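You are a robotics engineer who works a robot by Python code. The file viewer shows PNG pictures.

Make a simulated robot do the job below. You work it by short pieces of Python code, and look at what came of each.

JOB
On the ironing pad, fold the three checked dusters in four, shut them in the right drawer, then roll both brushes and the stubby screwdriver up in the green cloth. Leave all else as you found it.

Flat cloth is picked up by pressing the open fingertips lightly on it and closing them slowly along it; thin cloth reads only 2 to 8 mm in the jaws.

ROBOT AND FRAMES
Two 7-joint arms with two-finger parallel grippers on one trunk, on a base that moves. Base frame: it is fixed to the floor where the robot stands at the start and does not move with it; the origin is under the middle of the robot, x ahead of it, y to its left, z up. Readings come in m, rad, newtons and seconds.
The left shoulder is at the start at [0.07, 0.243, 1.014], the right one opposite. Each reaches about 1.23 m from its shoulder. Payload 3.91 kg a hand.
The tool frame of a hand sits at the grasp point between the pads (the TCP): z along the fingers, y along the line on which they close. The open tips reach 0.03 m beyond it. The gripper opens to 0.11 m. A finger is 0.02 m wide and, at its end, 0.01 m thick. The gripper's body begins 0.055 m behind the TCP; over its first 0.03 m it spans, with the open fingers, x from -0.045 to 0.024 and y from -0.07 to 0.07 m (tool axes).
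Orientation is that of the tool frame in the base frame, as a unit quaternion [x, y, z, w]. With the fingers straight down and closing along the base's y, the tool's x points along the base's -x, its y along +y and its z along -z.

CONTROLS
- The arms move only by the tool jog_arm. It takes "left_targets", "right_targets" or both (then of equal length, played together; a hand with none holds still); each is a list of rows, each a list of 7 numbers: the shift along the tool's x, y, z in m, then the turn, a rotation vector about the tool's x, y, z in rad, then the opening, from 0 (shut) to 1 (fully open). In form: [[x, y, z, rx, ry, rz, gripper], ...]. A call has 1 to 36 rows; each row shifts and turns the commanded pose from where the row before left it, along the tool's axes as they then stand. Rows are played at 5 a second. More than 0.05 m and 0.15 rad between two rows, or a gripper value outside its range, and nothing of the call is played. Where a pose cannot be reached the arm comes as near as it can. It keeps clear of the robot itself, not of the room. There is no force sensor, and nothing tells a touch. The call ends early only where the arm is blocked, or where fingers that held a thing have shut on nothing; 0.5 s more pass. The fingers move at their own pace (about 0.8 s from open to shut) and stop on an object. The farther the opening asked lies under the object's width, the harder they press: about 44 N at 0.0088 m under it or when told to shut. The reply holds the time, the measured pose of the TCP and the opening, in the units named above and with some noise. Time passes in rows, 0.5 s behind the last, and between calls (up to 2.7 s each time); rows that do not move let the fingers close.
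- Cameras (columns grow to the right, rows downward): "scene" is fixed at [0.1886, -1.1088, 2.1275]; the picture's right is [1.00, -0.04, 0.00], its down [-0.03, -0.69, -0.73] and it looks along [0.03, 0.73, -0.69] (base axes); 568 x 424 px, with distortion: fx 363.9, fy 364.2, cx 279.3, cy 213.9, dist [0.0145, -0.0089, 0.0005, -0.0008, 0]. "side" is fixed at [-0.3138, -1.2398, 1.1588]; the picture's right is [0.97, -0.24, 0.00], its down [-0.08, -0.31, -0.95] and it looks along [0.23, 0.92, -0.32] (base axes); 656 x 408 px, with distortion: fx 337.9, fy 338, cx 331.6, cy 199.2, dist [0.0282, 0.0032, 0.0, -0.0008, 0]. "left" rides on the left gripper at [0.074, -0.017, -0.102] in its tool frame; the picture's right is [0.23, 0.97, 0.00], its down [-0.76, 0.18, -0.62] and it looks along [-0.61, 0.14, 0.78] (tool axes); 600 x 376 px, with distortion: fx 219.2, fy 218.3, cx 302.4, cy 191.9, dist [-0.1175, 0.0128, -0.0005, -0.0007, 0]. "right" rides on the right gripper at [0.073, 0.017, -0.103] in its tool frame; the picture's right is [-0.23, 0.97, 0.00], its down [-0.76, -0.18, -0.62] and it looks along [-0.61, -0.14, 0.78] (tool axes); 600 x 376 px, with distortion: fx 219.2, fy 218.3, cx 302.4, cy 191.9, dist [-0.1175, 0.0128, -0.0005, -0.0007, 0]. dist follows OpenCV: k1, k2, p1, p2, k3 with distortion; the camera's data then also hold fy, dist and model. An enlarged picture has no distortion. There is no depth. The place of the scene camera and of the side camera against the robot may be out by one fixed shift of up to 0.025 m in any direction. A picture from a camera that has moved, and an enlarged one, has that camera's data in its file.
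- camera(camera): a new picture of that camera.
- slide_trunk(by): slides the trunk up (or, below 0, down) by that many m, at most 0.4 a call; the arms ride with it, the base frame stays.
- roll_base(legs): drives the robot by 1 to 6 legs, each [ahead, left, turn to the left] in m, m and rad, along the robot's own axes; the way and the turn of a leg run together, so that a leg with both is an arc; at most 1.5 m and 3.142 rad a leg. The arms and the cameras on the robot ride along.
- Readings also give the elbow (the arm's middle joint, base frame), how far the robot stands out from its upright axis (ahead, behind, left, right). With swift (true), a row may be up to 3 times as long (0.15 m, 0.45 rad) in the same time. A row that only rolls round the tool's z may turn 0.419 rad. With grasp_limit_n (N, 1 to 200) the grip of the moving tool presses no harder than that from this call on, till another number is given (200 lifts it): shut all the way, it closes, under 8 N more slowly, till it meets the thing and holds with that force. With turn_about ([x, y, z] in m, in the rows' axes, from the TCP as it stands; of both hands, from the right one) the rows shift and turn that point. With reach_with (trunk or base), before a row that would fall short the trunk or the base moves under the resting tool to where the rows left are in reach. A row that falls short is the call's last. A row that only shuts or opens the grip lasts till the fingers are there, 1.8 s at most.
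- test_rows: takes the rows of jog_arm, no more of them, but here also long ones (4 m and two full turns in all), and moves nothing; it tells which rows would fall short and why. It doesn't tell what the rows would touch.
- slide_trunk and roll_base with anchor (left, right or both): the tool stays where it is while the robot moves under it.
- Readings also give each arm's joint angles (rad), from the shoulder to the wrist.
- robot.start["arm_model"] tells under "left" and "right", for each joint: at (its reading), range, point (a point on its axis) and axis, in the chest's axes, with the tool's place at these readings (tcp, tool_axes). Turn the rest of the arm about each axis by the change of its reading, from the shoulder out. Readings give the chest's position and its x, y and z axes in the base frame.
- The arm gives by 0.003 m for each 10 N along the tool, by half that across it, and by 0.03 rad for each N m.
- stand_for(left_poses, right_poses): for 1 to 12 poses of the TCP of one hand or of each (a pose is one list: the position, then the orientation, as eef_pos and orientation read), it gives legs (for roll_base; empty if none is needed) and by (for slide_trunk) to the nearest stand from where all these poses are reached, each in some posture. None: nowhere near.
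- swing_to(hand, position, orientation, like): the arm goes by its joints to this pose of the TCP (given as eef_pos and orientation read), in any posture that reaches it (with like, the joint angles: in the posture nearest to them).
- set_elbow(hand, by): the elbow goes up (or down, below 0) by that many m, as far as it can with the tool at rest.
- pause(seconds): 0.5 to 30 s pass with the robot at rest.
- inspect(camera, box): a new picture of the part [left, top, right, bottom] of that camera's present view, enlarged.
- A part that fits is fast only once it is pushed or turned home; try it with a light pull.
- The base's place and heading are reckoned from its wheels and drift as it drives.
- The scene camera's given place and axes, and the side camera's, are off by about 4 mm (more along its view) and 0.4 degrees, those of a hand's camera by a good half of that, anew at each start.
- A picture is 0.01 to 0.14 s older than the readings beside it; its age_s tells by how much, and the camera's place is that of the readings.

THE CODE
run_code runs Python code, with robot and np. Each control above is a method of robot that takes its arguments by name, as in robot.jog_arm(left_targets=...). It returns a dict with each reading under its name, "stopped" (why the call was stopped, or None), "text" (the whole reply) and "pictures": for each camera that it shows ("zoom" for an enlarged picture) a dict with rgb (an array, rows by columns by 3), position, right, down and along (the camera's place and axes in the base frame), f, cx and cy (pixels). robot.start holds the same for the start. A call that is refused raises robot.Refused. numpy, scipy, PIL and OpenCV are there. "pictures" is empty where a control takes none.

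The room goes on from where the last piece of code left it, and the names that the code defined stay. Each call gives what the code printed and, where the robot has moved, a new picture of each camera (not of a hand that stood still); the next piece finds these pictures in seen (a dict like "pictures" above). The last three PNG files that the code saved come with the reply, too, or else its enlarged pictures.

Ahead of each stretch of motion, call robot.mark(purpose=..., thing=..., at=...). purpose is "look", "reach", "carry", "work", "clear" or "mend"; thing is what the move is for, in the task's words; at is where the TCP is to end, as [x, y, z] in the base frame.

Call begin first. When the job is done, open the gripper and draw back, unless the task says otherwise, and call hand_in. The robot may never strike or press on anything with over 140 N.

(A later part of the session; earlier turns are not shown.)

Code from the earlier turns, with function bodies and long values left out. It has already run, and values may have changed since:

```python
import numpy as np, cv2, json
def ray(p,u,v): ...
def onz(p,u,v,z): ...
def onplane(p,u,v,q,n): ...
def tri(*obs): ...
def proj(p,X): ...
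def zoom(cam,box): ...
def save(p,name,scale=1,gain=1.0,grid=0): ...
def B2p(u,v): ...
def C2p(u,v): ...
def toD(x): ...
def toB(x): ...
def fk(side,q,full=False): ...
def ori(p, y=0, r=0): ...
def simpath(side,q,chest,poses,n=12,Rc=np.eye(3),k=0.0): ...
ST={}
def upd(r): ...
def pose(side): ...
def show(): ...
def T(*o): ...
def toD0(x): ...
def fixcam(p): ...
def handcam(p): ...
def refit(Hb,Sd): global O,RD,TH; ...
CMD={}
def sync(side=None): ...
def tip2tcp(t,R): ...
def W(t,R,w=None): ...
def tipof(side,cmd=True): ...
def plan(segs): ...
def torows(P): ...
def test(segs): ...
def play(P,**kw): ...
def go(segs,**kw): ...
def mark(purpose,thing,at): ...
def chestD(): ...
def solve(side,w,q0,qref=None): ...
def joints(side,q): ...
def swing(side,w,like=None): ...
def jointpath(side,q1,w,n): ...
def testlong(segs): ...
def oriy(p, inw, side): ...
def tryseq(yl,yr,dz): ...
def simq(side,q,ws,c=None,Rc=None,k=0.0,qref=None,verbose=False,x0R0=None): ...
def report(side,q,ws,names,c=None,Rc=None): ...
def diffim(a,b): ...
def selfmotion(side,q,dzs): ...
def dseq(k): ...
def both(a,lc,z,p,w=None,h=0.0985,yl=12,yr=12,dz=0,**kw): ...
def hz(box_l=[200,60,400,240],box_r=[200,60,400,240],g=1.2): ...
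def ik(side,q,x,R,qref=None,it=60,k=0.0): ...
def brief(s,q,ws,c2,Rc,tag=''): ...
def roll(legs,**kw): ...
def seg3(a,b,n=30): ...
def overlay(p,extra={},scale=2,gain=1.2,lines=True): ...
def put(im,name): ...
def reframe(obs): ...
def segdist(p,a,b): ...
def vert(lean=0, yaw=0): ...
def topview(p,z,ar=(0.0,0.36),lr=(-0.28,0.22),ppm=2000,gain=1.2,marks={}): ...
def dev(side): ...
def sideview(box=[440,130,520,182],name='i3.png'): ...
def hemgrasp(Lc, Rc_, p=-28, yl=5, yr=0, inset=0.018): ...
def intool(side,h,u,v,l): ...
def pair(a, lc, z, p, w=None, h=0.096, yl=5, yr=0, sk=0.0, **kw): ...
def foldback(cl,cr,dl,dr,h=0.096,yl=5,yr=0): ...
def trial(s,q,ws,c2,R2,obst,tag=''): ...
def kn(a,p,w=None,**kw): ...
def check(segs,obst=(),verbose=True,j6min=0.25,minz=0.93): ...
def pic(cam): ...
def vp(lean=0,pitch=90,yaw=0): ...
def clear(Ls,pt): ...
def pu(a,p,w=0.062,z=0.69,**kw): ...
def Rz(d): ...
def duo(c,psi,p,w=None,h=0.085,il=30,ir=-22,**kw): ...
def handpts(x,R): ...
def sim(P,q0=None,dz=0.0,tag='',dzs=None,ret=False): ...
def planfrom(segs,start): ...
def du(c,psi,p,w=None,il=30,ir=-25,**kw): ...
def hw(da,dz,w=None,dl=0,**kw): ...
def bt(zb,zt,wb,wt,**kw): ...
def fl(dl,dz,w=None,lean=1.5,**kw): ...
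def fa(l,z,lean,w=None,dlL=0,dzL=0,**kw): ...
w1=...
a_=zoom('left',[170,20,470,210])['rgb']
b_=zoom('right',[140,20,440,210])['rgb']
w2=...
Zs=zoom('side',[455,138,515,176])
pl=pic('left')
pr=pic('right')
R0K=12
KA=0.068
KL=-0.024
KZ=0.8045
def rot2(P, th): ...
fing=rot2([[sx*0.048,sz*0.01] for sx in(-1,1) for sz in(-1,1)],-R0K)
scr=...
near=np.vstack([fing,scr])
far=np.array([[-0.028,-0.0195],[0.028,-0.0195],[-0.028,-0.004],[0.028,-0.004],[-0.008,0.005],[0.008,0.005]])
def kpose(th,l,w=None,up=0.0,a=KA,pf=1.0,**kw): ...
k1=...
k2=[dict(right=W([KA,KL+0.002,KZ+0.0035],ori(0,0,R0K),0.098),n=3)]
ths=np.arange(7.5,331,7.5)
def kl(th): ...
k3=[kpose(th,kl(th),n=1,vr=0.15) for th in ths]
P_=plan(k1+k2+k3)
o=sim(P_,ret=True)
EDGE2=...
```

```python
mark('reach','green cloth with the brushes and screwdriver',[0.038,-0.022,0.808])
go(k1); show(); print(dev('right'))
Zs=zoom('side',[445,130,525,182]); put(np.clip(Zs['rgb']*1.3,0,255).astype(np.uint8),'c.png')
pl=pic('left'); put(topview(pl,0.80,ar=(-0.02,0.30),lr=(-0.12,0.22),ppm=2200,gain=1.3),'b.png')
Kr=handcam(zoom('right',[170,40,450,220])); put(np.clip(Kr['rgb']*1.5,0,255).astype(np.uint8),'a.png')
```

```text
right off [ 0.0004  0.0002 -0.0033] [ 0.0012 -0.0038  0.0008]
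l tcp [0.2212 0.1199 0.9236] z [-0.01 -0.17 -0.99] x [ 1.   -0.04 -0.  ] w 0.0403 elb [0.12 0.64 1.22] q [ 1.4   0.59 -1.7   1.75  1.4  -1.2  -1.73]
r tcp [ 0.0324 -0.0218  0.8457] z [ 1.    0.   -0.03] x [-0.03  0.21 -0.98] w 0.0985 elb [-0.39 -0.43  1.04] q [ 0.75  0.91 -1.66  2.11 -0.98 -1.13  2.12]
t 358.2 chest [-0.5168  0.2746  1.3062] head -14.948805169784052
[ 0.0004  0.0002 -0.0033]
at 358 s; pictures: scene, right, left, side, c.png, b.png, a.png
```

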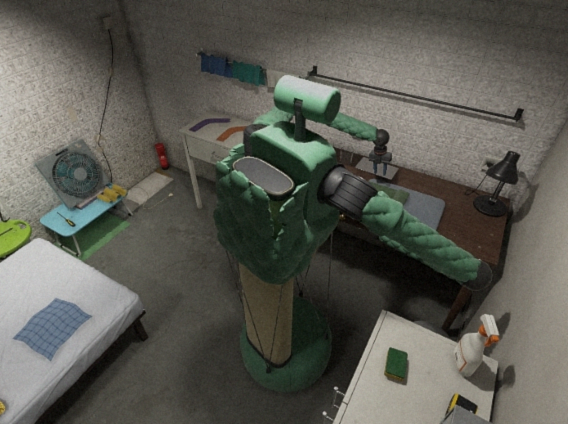

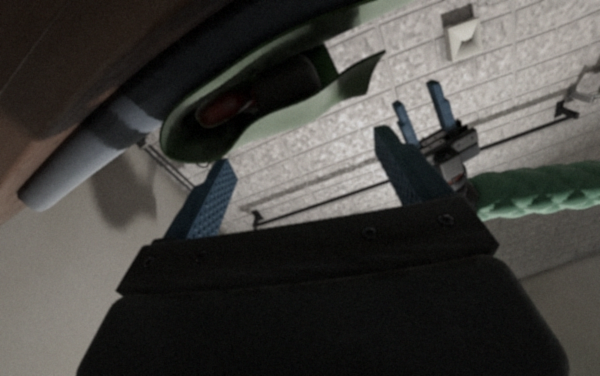

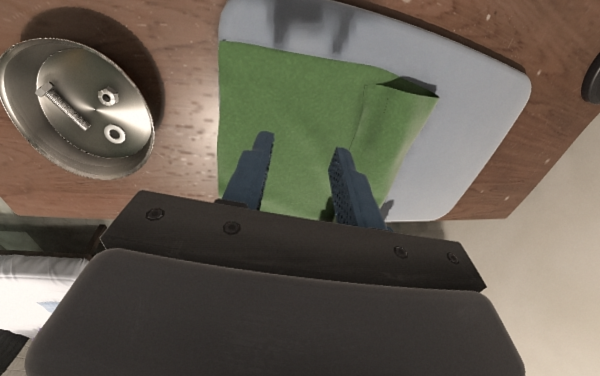

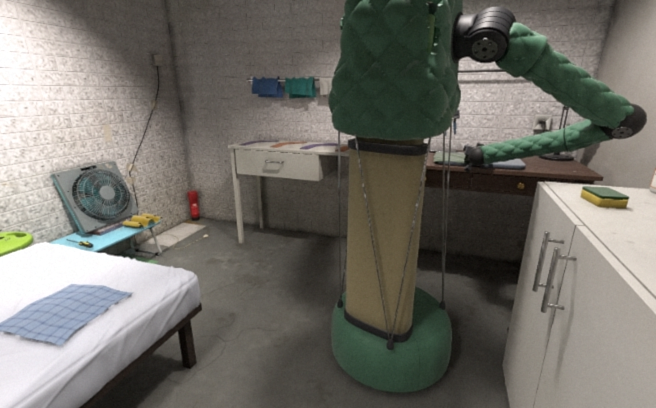

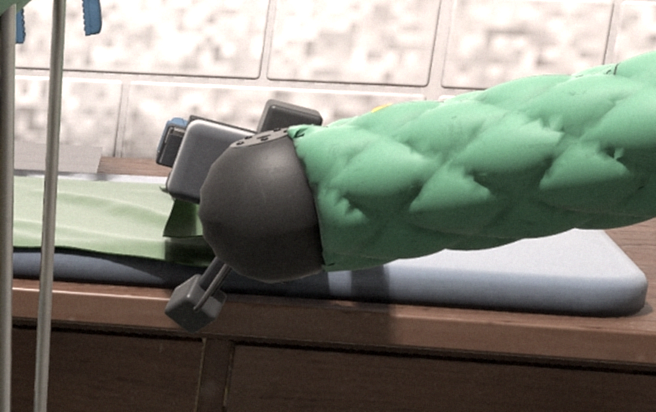

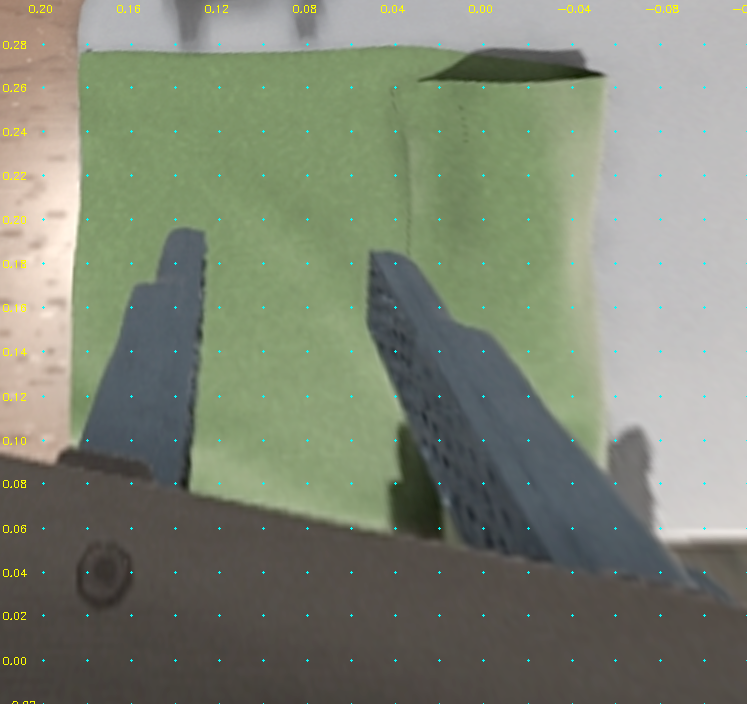

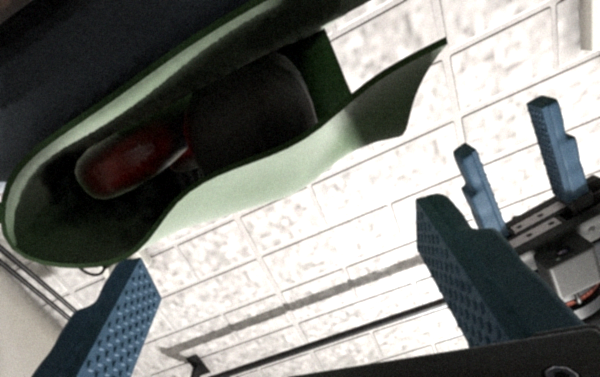

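```python
def endview(p,a,lr=(-0.10,0.06),zr=(0.765,0.865),ppm=5000,gain=2.0):
    Ls=np.arange(lr[1],lr[0],-1/ppm); Zz=np.arange(zr[1],zr[0],-1/ppm); LL,ZZ=np.meshgrid(Ls,Zz)
    uv=proj(p,np.c_[np.full(LL.size,a),LL.ravel(),ZZ.ravel()]).astype(np.float32).reshape(*LL.shape,2)
    im=cv2.remap(p['rgb'],uv[...,0],uv[...,1],cv2.INTER_LINEAR); im=(255*np.clip(im/255*gain,0,1)**0.7).astype(np.uint8)
    for l in np.arange(np.ceil(lr[0]*50)/50,lr[1],0.02):
        cv2.putText(im,'%.2f'%l,(int((lr[1]-l)*ppm)-15,12),0,0.4,(255,255,0),1)
        for z in np.arange(np.ceil(zr[0]*50)/50,zr[1],0.02): cv2.circle(im,(int((lr[1]-l)*ppm),int((zr[1]-z)*ppm)),2,(0,255,255),-1)
    for z in np.arange(np.ceil(zr[0]*50)/50,zr[1],0.02): cv2.putText(im,'%.2f'%z,(0,int((zr[1]-z)*ppm)+4),0,0.4,(255,255,0),1)
    return im
Kr=handcam(zoom('right',[130,20,450,220]))
put(np.vstack([endview(Kr,0.035,gain=1.5),endview(Kr,0.010,gain=1.2)]),'a.png')
```

```text
at 358 s; pictures: a.png
```

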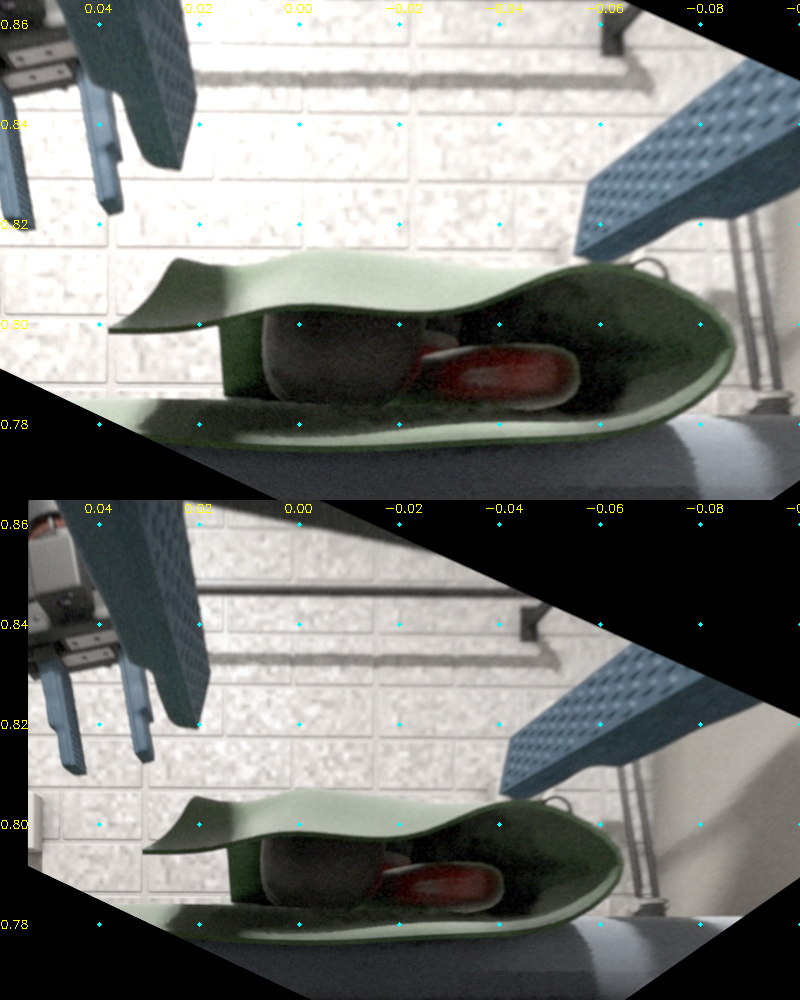

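```python
SAG=0.0033
def kw_(a,l,z,p,r,w=None,**kw): return dict(right=W([a,l,z+SAG],ori(p,0,r),w),**kw)
go([kw_(KA,-0.0265,0.822,0.5,R0K,0.089,n=2),kw_(KA,-0.0265,0.8068,0,R0K,0.088,n=2)]); print(dev('right'))
Kr=handcam(zoom('right',[130,20,450,220])); e1_=endview(Kr,0.012,gain=1.3)
mark('work','green cloth with the brushes and screwdriver',[0.038,-0.024,0.8045])
go([kw_(KA,-0.0245,0.8048,0,R0K,0.066,n=4),kw_(KA,-0.0245,0.8046,0,R0K,0.0,n=1)],grasp_limit_n=14); show(); print(dev('right'))
Kr=handcam(zoom('right',[130,20,450,220])); put(np.vstack([e1_,endview(Kr,0.012,gain=1.3)]),'a.png'); put(np.clip(Kr['rgb']*2,0,255).astype(np.uint8),'b.png')
put(zoom('left',[290,50,470,230])['rgb'],'c.png')
```

```text
right off [ 0.0005  0.     -0.0027] [-0.0024 -0.0055 -0.0005]
[ 0.0005  0.     -0.0027]
l tcp [0.2209 0.12   0.9237] z [-0.01 -0.17 -0.99] x [ 1.   -0.03 -0.  ] w 0.0403 elb [0.12 0.64 1.22] q [ 1.39  0.59 -1.7   1.75  1.4  -1.2  -1.74]
r tcp [ 0.0379 -0.024   0.8059] z [1. 0. 0.] x [ 0.    0.21 -0.98] w 0.0683 elb [-0.39 -0.41  1.02] q [ 0.71  0.87 -1.66  2.02 -1.08 -1.13  2.21]
t 363.1 chest [-0.5176  0.2751  1.307 ] head -14.948805169784052
[-0.0001  0.0005 -0.002 ]
at 363 s; pictures: scene, right, side, a.png, b.png, c.png
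```

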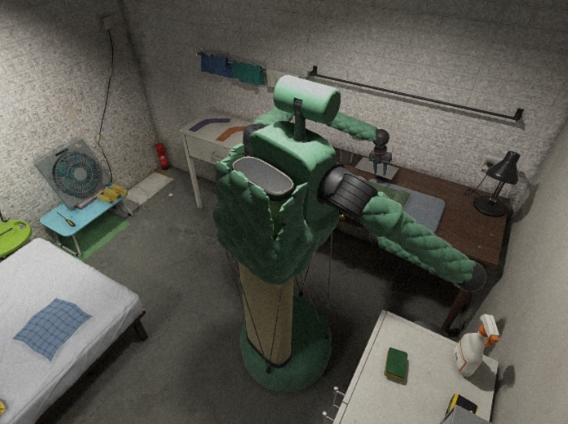

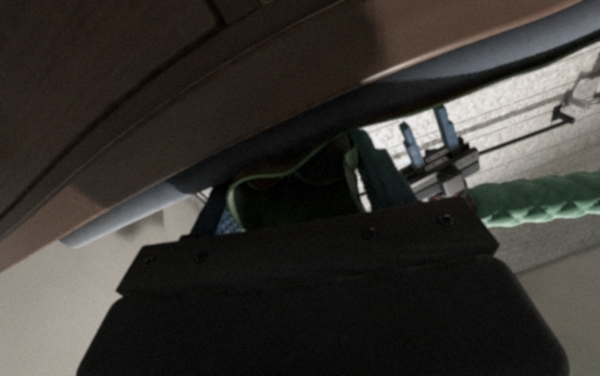

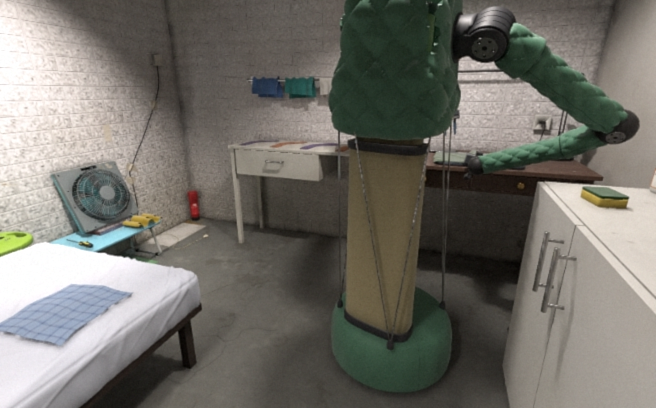

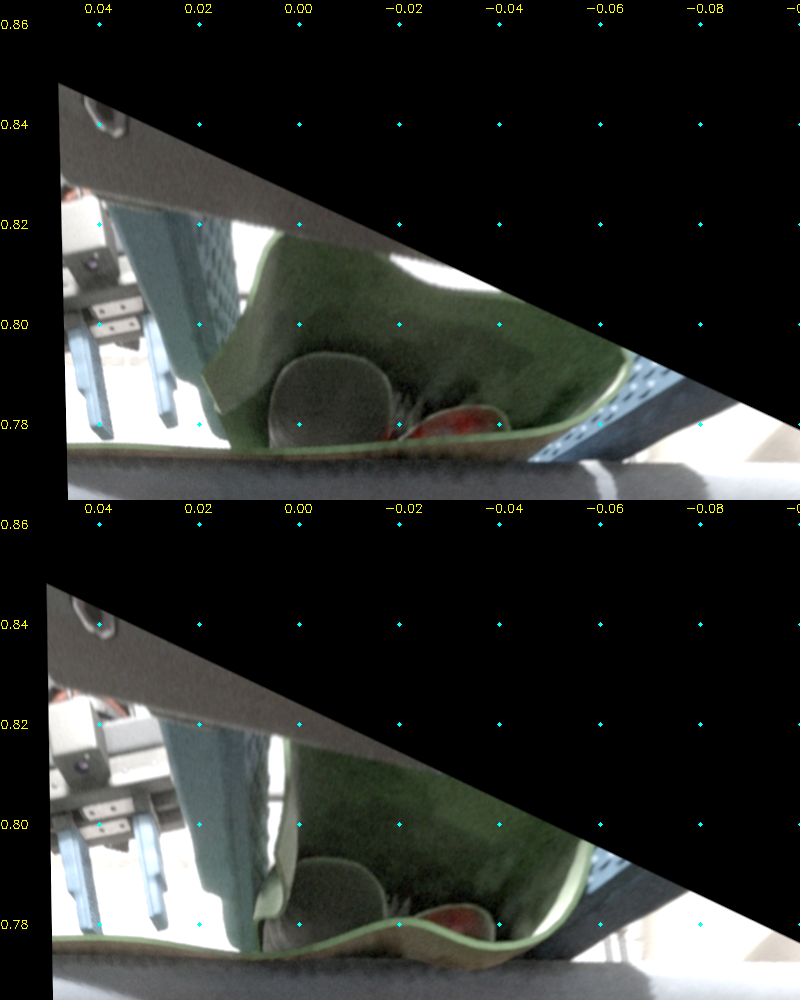

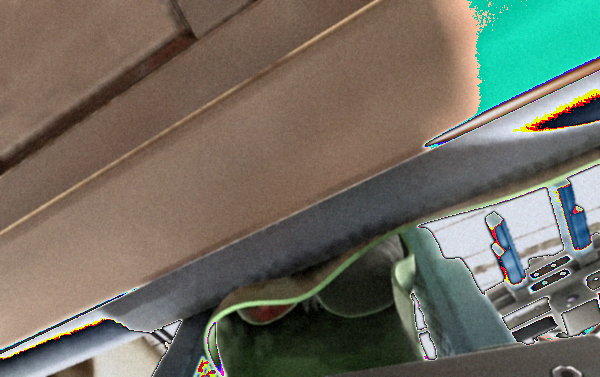

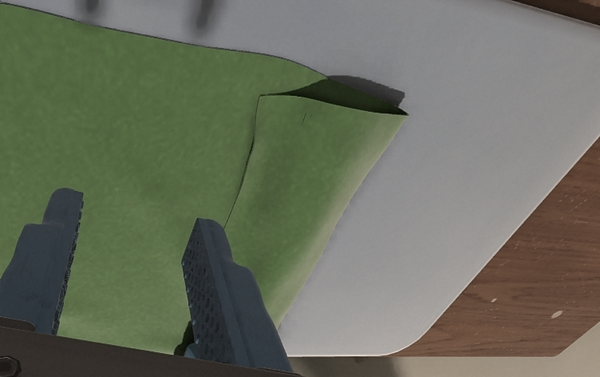

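```python
def kk(t0,t1,step=7.5): return [kpose(th,kl(th),0.0,up=0.003,n=1,vr=0.16) for th in np.arange(t0+step,t1+0.1,step)]
def lookroll():
    Kr=handcam(zoom('right',[150,40,450,228])); put((255*np.clip(Kr['rgb']/255*1.5,0,1)**0.7).astype(np.uint8),'a.png')
    put(zoom('left',[230,40,470,230])['rgb'],'b.png')
    Zs=zoom('side',[440,130,520,182]); put(np.clip(Zs['rgb']*1.3,0,255).astype(np.uint8),'c.png')
go(kk(0,97.5)); show(); lookroll()
```

```text
STOPPED: stopped in row 7 (right hand): the held thing left the tool; the commanded pose is now the measured one
time: 364.9
left_eef_pos: [0.8036, 0.4838, 0.9237]
left_orientation: [0.888, 0.451, 0.038, 0.077]
left_grip_width: 0.0403
left_joint angles: [1.393, 0.586, -1.698, 1.751, 1.403, -1.204, -1.733]
left_elbow: [0.318, 0.689, 1.221]
right_eef_pos: [0.8059, 0.2618, 0.8254]
right_orientation: [-0.519, 0.498, 0.116, 0.684]
right_grip_width: 0.0522
right_joint angles: [0.845, 0.852, -1.805, 2.07, -0.969, -1.211, 1.325]
right_elbow: [0.927, -0.289, 1.048]
right joints allow a turn about the tool's z of: [4.363, -4.712]
trunk travel left (down, up): [-0.753, 0.187]
robot x, y, heading: [0.2515, -0.0448, 0.714]
stands out: [0.86, 0.27, 0.59, 0.71]
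chest position: [0.2614, -0.0397, 1.3076]
chest axes: [[0.7547, 0.656, -0.0089], [-0.656, 0.7547, 0.0008], [0.0073, 0.0052, 1.0]]
stopped in row 7 (right hand): the held thing left the tool; the commanded pose is now the measured one
right off [ 0.0002 -0.0165 -0.0185] [ 0.8511 -0.1009 -0.0773]
time: 364.9
left_eef_pos: [0.8036, 0.4838, 0.9237]
left_orientation: [0.888, 0.451, 0.038, 0.077]
left_grip_width: 0.0403
left_joint angles: [1.393, 0.586, -1.698, 1.751, 1.403, -1.204, -1.733]
left_elbow: [0.318, 0.689, 1.221]
right_eef_pos: [0.8059, 0.2618, 0.8254]
right_orientation: [-0.519, 0.498, 0.116, 0.684]
right_grip_width: 0.0522
right_joint angles: [0.845, 0.852, -1.805, 2.07, -0.969, -1.211, 1.325]
right_elbow: [0.927, -0.289, 1.048]
right joints allow a turn about the tool's z of: [4.363, -4.712]
trunk travel left (down, up): [-0.753, 0.187]
robot x, y, heading: [0.2515, -0.0448, 0.714]
stands out: [0.86, 0.27, 0.59, 0.71]
chest position: [0.2614, -0.0397, 1.3076]
chest axes: [[0.7547, 0.656, -0.0089], [-0.656, 0.7547, 0.0008], [0.0073, 0.0052, 1.0]]
stopped in row 7 (right hand): the held thing left the tool; the commanded pose is now the measured one
Traceback (most recent call last):
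  File "code183", line 6, in <module>
    go(kk(0,97.5)); show(); lookroll()
    ~~^^^^^^^^^^^^
  File "code15", line 54, in go
    def go(segs,**kw): return play(plan(segs),**kw)
                              ~~~~^^^^^^^^^^^^^^^^^
  File "code15", line 52, in play
    print(r['text']); raise RuntimeError('move fell short')
                      ^^^^^^^^^^^^^^^^^^^^^^^^^^^^^^^^^^^^^
RuntimeError: move fell short
at 365 s; pictures: scene, right, side
```

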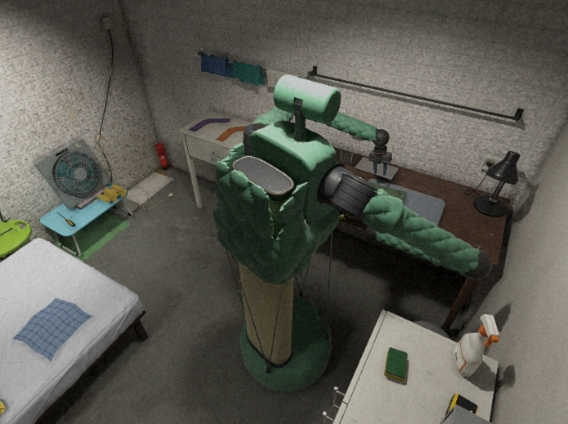

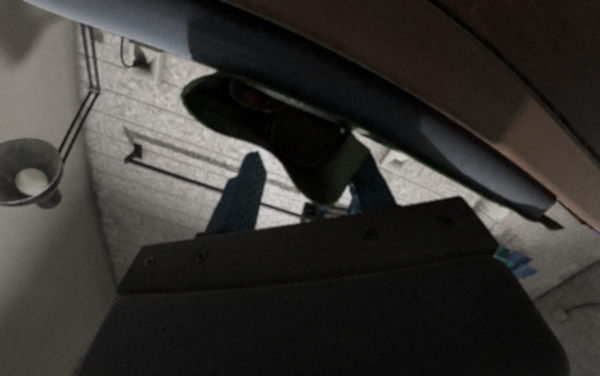

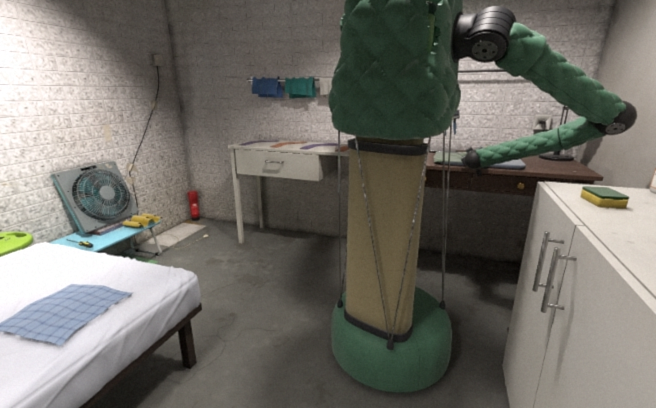

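```python
import inspect
sync('right'); CMD['right'][2]=ST['right_grip_width']/0.11
show()
lookroll()
```

```text
l tcp [0.221  0.1201 0.9237] z [-0.01 -0.17 -0.99] x [ 1.   -0.04 -0.  ] w 0.0403 elb [0.12 0.64 1.22] q [ 1.39  0.59 -1.7   1.75  1.4  -1.2  -1.73]
r tcp [ 0.0385 -0.0064  0.8254] z [ 1.   -0.   -0.04] x [-0.03 -0.6  -0.8 ] w 0.0522 elb [-0.35 -0.42  1.05] q [ 0.84  0.85 -1.8   2.07 -0.97 -1.21  1.32]
t 364.9 chest [-0.5166  0.275   1.3076] head -14.948805169784052
at 368 s; pictures: a.png, b.png, c.png
```

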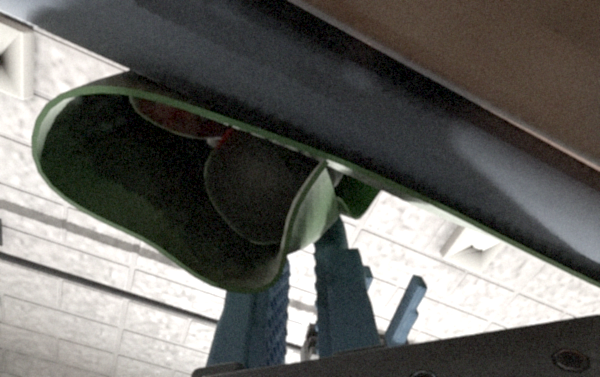

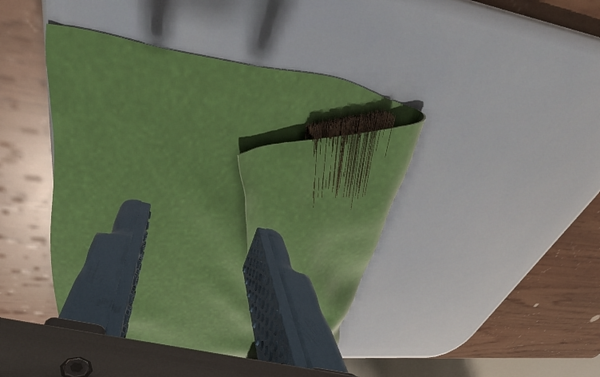

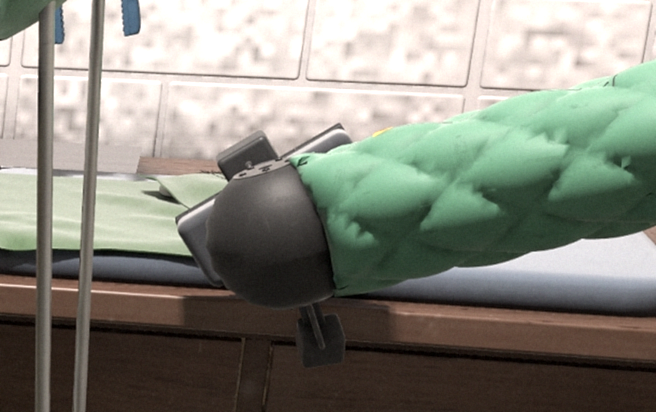

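```python
r=robot.camera(camera='right'); print(r['text'][:1500])
pr=r['pictures']['right']; put((255*np.clip(pr['rgb']/255*1.5,0,1)**0.7).astype(np.uint8)[::-1,::-1],'a.png')
put(pic('left')['rgb'],'b.png')
put(zoom('scene',[330,130,430,205])['rgb'],'c.png')
```

```text
taken
at 368 s; pictures: a.png, b.png, c.png
```

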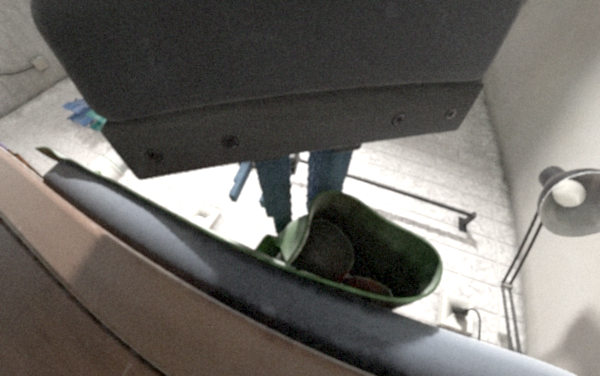

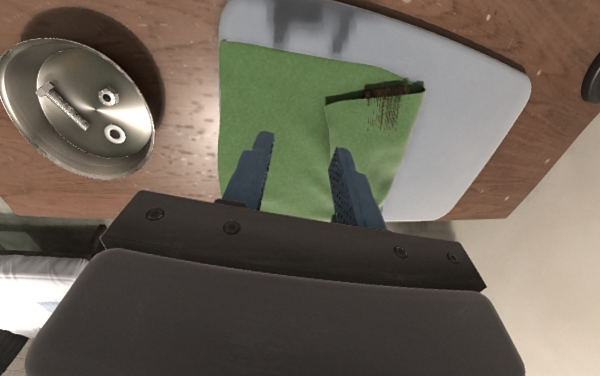

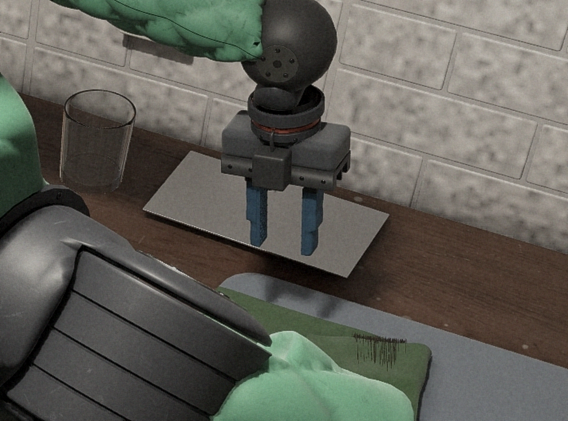

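```python
r=robot.pause(seconds=0.5); upd(r); show()
Kr=handcam(zoom('right',[130,90,450,300])); put((255*np.clip(Kr['rgb']/255*1.7,0,1)**0.7).astype(np.uint8)[::-1,::-1],'a.png')
Kr=handcam(zoom('right',[130,20,450,220]))
put(endview(Kr,0.025,lr=(-0.11,0.07),zr=(0.76,0.87),ppm=4000),'b.png')
put(zoom('left',[300,130,450,230])['rgb'],'c.png')
```

```text
l tcp [0.2212 0.1201 0.9235] z [-0.01 -0.17 -0.99] x [ 1.   -0.04 -0.  ] w 0.0403 elb [0.12 0.64 1.22] q [ 1.39  0.59 -1.7   1.75  1.4  -1.2  -1.73]
r tcp [ 0.0386 -0.0061  0.8258] z [ 1.   -0.   -0.03] x [-0.03 -0.59 -0.8 ] w 0.0039 elb [-0.35 -0.41  1.04] q [ 0.84  0.85 -1.8   2.07 -0.97 -1.21  1.32]
t 368.4 chest [-0.5167  0.2752  1.3077] head -14.948805169784052
at 369 s; pictures: scene, right, side, a.png, b.png, c.png
```

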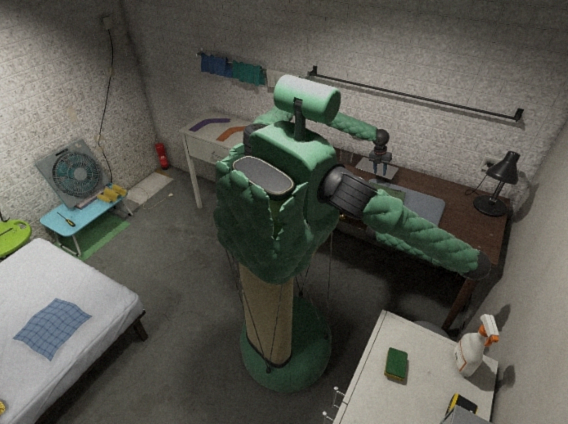

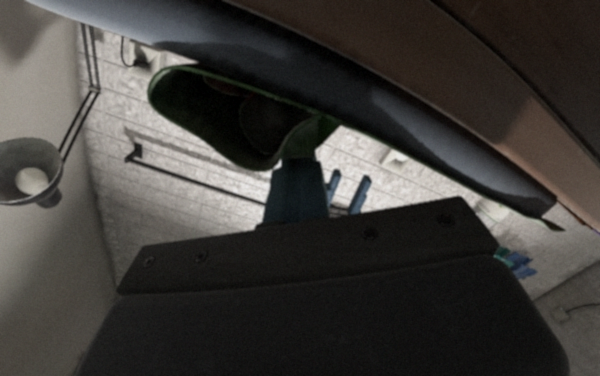

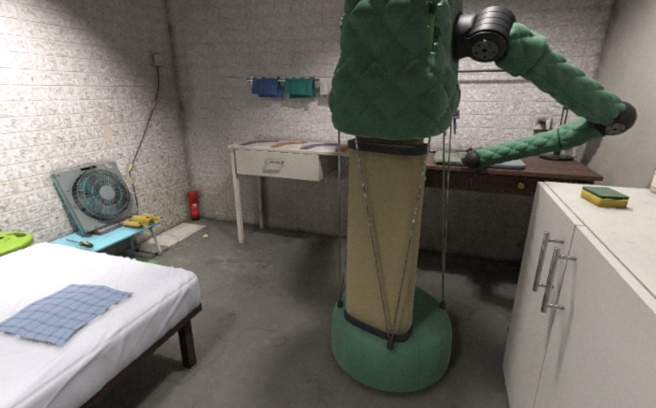

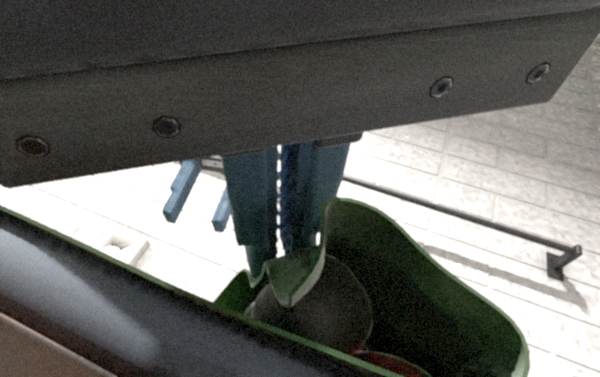

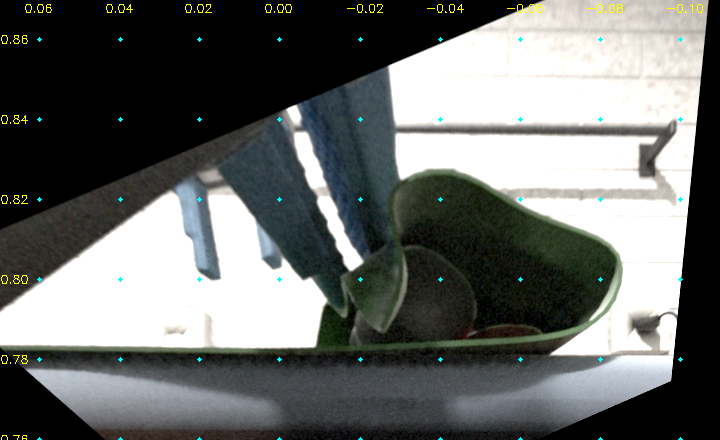

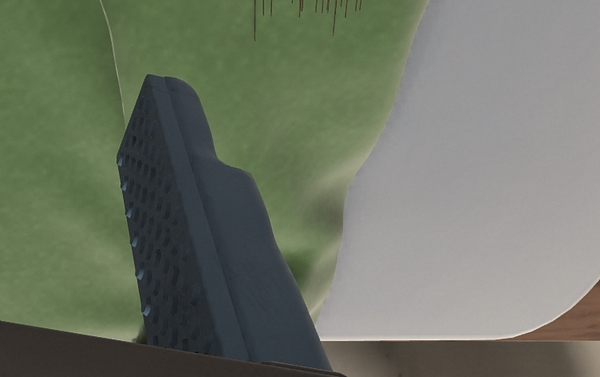

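```python
CMD['right'][2]=0.0
Kl=handcam(zoom('left',[200,20,460,230]))
put(topview(Kl,0.787,ar=(-0.02,0.34),lr=(-0.16,0.24),ppm=2000),'a.png')
Kr=handcam(zoom('right',[130,20,450,220])); print(Kr['position'])
Zs=fixcam(zoom('scene',[340,170,450,250])); put(Zs['rgb'],'b.png')
```

```text
[-0.0659 -0.0368  0.76  ]
at 369 s; pictures: a.png, b.png
```

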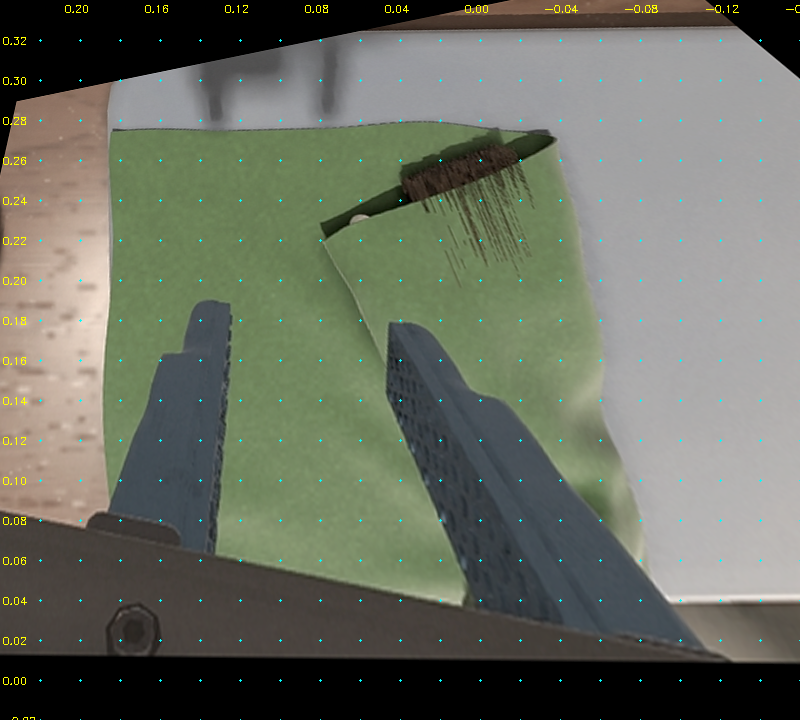

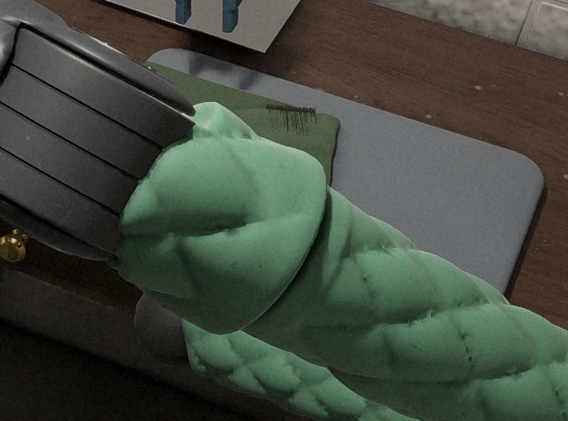

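```python
print(ST['time'], CMD['right'][0], CMD['right'][2])
Kr=handcam(zoom('right',[130,20,450,220]))
put(endview(Kr,0.012,lr=(-0.11,0.07),zr=(0.76,0.87),ppm=4000),'a.png')
put(endview(Kr,0.035,lr=(-0.11,0.07),zr=(0.76,0.87),ppm=4000),'b.png')
def lp(lo,z,w=0.028,a=0.195,lean=3,**kw):
    # lo: l of the right finger's outer face
    return dict(left=W([a,lo+w/2+0.01,z+0.0022+0.001],vp(lean,88,180),w),**kw)
segs=[lp(0.095,0.81),lp(0.088,0.7875,n=2),lp(0.0,0.7875,v=0.011)]
o=sim(plan(segs))
```

```text
368.4 [ 0.0385 -0.0064  0.8254] 0.0
 l n 13 lim j2 0.74 |j6| 1.21 err 0.000 elb z>1.16 l>0.506 lamp arm 0.349 hand 0.349 bott 0.135 [ 1.3   0.34 -1.76  1.5   1.37 -1.23 -1.67] [0.13 0.51 1.16]
at 369 s; pictures: a.png, b.png
```

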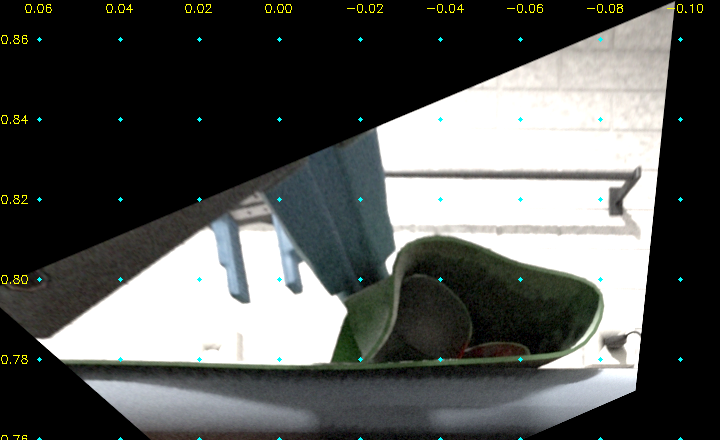

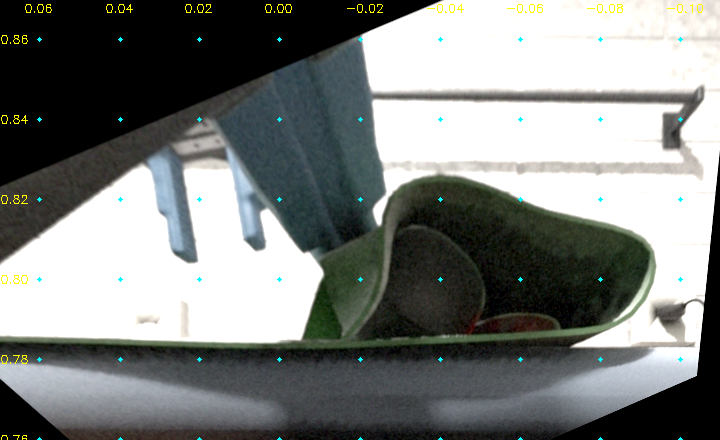

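```python
def rw(a,l,z,R,w=None): return W([a,l,z],R,w)
PL=plan([lp(0.095,0.81),lp(0.088,0.7875,n=2),lp(0.0,0.7875,v=0.011)])
PR=plan([dict(right=rw(0.06,0.0,0.85,ori(10,0,-33),0.0),n=1),dict(right=rw(0.045,0.085,0.885,vp(0,84,0),0.028),n=12)])
print(len(PL['left']),len(PR['right']))
P=dict(left=PL['left'],right=PR['right'])
o=sim(P)
```

```text
13 14
 l n 13 lim j2 0.74 |j6| 1.21 err 0.000 elb z>1.16 l>0.506 lamp arm 0.349 hand 0.349 bott 0.135 [ 1.3   0.34 -1.76  1.5   1.37 -1.23 -1.67] [0.13 0.51 1.16]
 r n 14 lim j4 0.24 |j6| 1.17 err 0.000 elb z>1.05 l>-0.428 lamp arm 0.272 hand 0.393 bott 0.207 [ 1.05  0.64 -1.42  2.1   1.04 -1.6   1.15] [-0.21 -0.36  1.09]
   hand-hand 0.047 arm-arm 0.103
at 369 s; pictures: none, as the robot has not moved
```

```python
PL=plan([lp(0.095,0.81),lp(0.088,0.7875,n=2),lp(0.0,0.7875,n=10)])
P=dict(left=PL['left'],right=PR['right']); print(len(P['left']),len(P['right']))
o=sim(P)
assert len(P['left'])==len(P['right'])
mark('mend','green cloth with the brushes and the screwdriver',P['left'][-1][0])
play(P); show(); print(dev('left'),dev('right'))
Kr=handcam(pic('right')); put(topview(Kr,0.79,ar=(-0.02,0.32),lr=(-0.16,0.24),ppm=2000),'a.png')
Kl=handcam(pic('left')); put(topview(Kl,0.79,ar=(0.10,0.32),lr=(-0.16,0.24),ppm=2000),'b.png')
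```

```text
15 14
 l n 15 lim j2 0.74 |j6| 1.21 err 0.000 elb z>1.16 l>0.506 lamp arm 0.349 hand 0.349 bott 0.135 [ 1.3   0.34 -1.76  1.5   1.37 -1.23 -1.67] [0.13 0.51 1.16]
 r n 14 lim j4 0.24 |j6| 1.17 err 0.000 elb z>1.05 l>-0.428 lamp arm 0.272 hand 0.393 bott 0.207 [ 1.05  0.64 -1.42  2.1   1.04 -1.6   1.15] [-0.21 -0.36  1.09]
   hand-hand 0.038 arm-arm 0.086
Traceback (most recent call last):
  File "code191", line 4, in <module>
    assert len(P['left'])==len(P['right'])
           ^^^^^^^^^^^^^^^^^^^^^^^^^^^^^^^
AssertionError
at 369 s; pictures: none, as the robot has not moved
```

```python
PR=plan([dict(right=rw(0.06,0.0,0.85,ori(10,0,-33),0.0),n=1),dict(right=rw(0.045,0.085,0.885,vp(0,84,0),0.028),n=13)])
P=dict(left=PL['left'],right=PR['right']); print(len(P['left']),len(P['right']))
assert len(P['left'])==len(P['right'])
mark('mend','green cloth with the brushes and the screwdriver',P['left'][-1][0])
play(P); show(); print(dev('left'),dev('right'))
Kr=handcam(pic('right')); put(topview(Kr,0.79,ar=(-0.02,0.32),lr=(-0.16,0.24),ppm=2000),'a.png')
Kl=handcam(pic('left')); put(topview(Kl,0.79,ar=(0.10,0.32),lr=(-0.16,0.24),ppm=2000),'b.png')
```

```text
15 15
l tcp [0.1963 0.0258 0.8192] z [-0.04 -0.05 -1.  ] x [ 1.   -0.   -0.04] w 0.0283 elb [0.13 0.51 1.17] q [ 1.31  0.35 -1.76  1.53  1.36 -1.23 -1.65]
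r tcp [0.0419 0.0852 0.9151] z [ 0.1   0.   -0.99] x [-0.99 -0.   -0.1 ] w 0.0281 elb [-0.21 -0.36  1.09] q [ 1.06  0.64 -1.42  2.12  1.03 -1.6   1.17]
t 372.5 chest [-0.5146  0.2741  1.3071] head -14.948805169784052
[ 0.0003  0.0002 -0.0014] [0.     0.0002 0.0003]
at 373 s; pictures: scene, right, left, side, a.png, b.png
```

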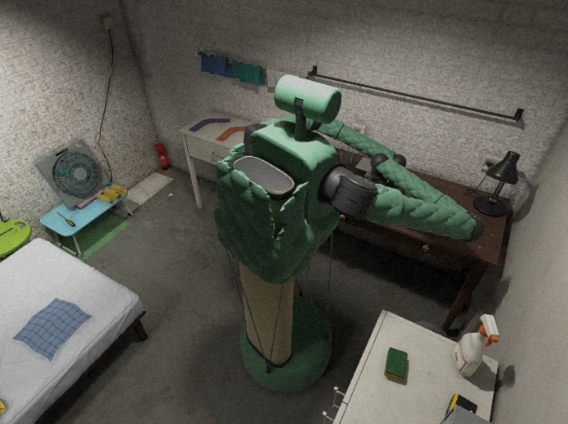

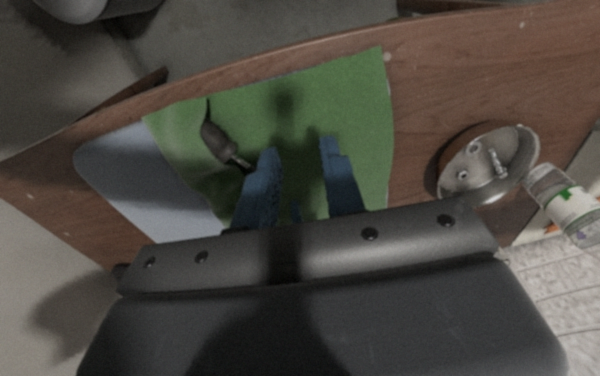

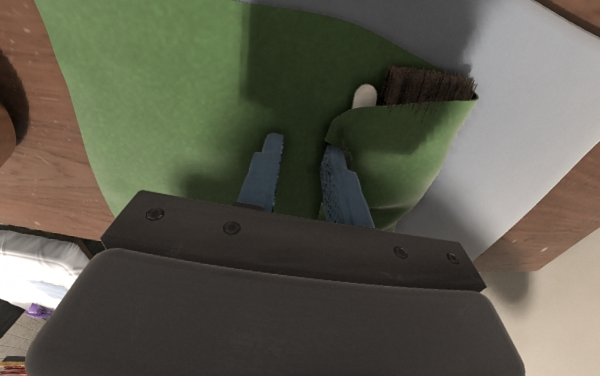

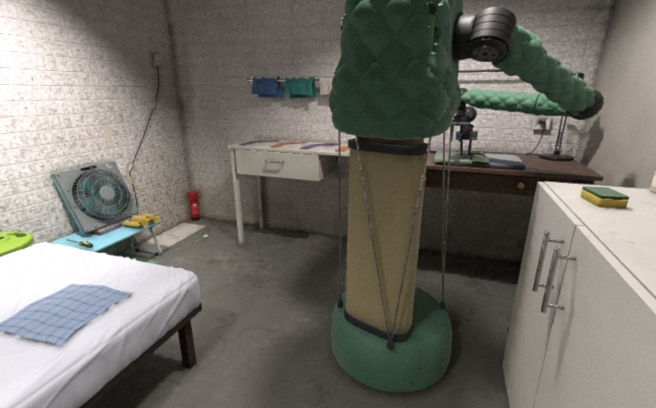

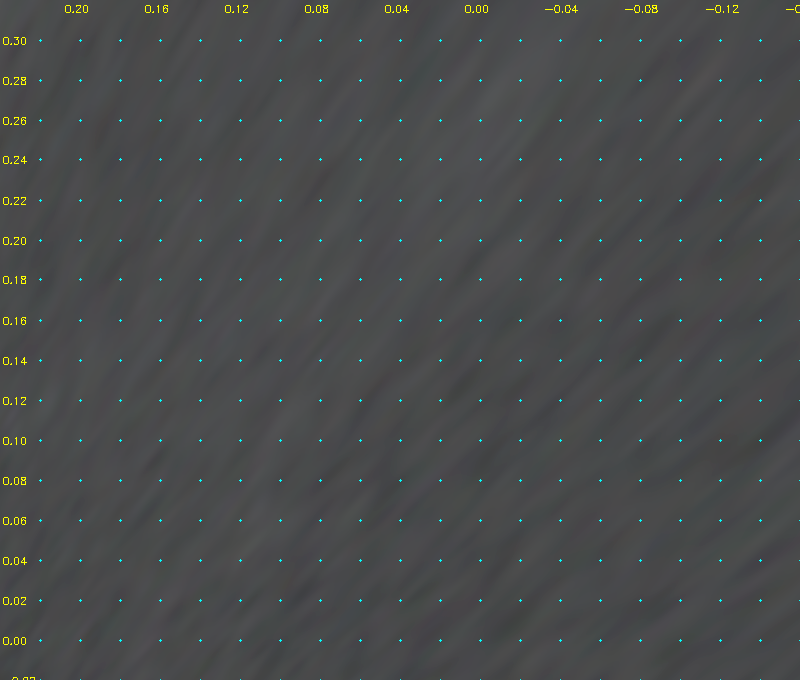

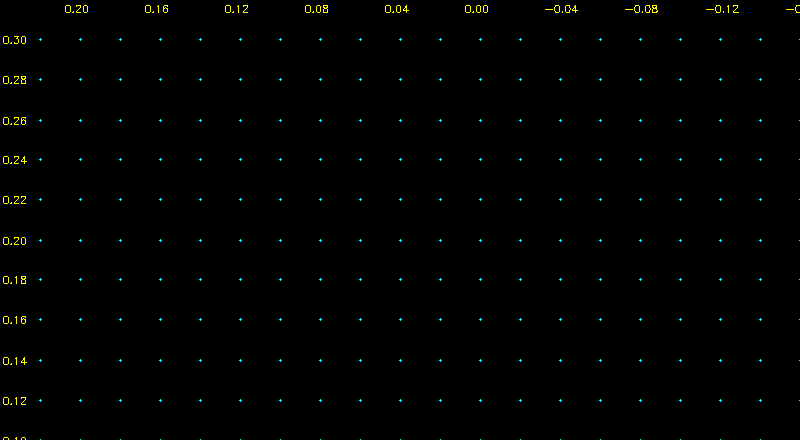

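```python
Kr=handcam(zoom('right',[120,40,420,240])); put(topview(Kr,0.79,ar=(-0.02,0.26),lr=(-0.16,0.24),ppm=2200,gain=1.6),'a.png')
Kl=pic('left'); put(topview(Kl,0.79,ar=(0.10,0.32),lr=(-0.16,0.24),ppm=2200,gain=1.4),'b.png')
Z=zoom('right',[130,80,330,230]); put((255*np.clip(Z['rgb']/255*1.6,0,1)**0.7).astype(np.uint8)[::-1,::-1],'c.png')
```

```text
at 373 s; pictures: a.png, b.png, c.png
```

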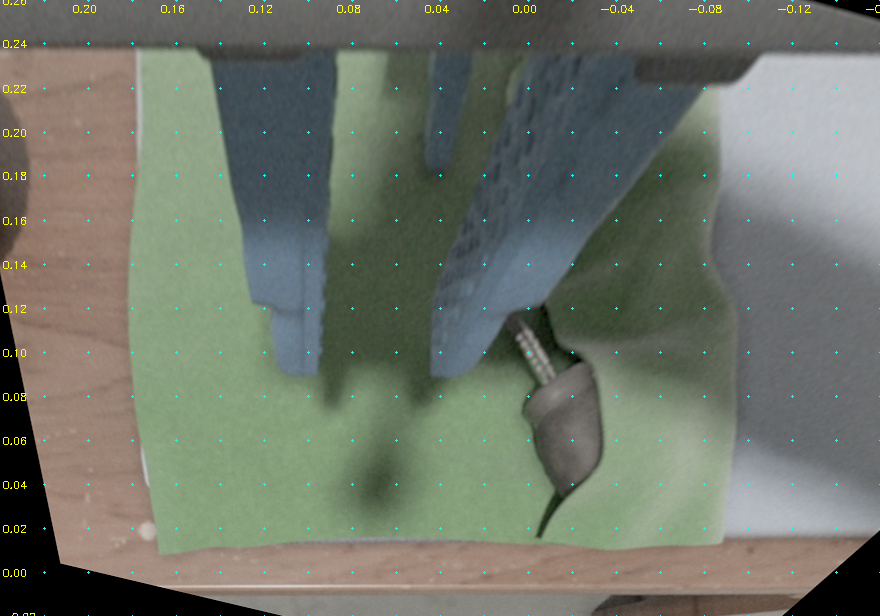

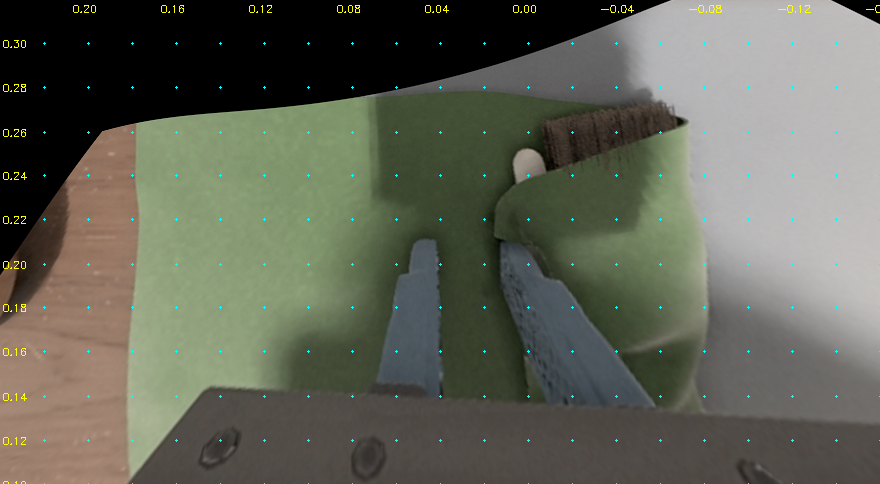

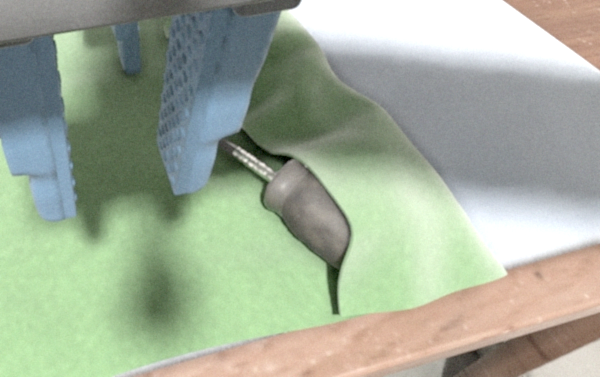

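```python
Zs=fixcam(zoom('side',[450,146,500,176])); put(np.clip(Zs['rgb']*1.25,0,255).astype(np.uint8),'a.png')
put(endview(Zs,0.015,lr=(-0.11,0.07),zr=(0.76,0.87),ppm=4000,gain=1.2),'b.png')
Z=handcam(zoom('right',[135,85,275,190])); put((255*np.clip(Z['rgb']/255*1.6,0,1)**0.8).astype(np.uint8)[::-1,::-1],'c.png')
print(Zs['position'],Z['position'])
```

```text
[-1.8465  0.1591  1.1588] [-0.041   0.1011  1.0099]
at 373 s; pictures: a.png, b.png, c.png
```

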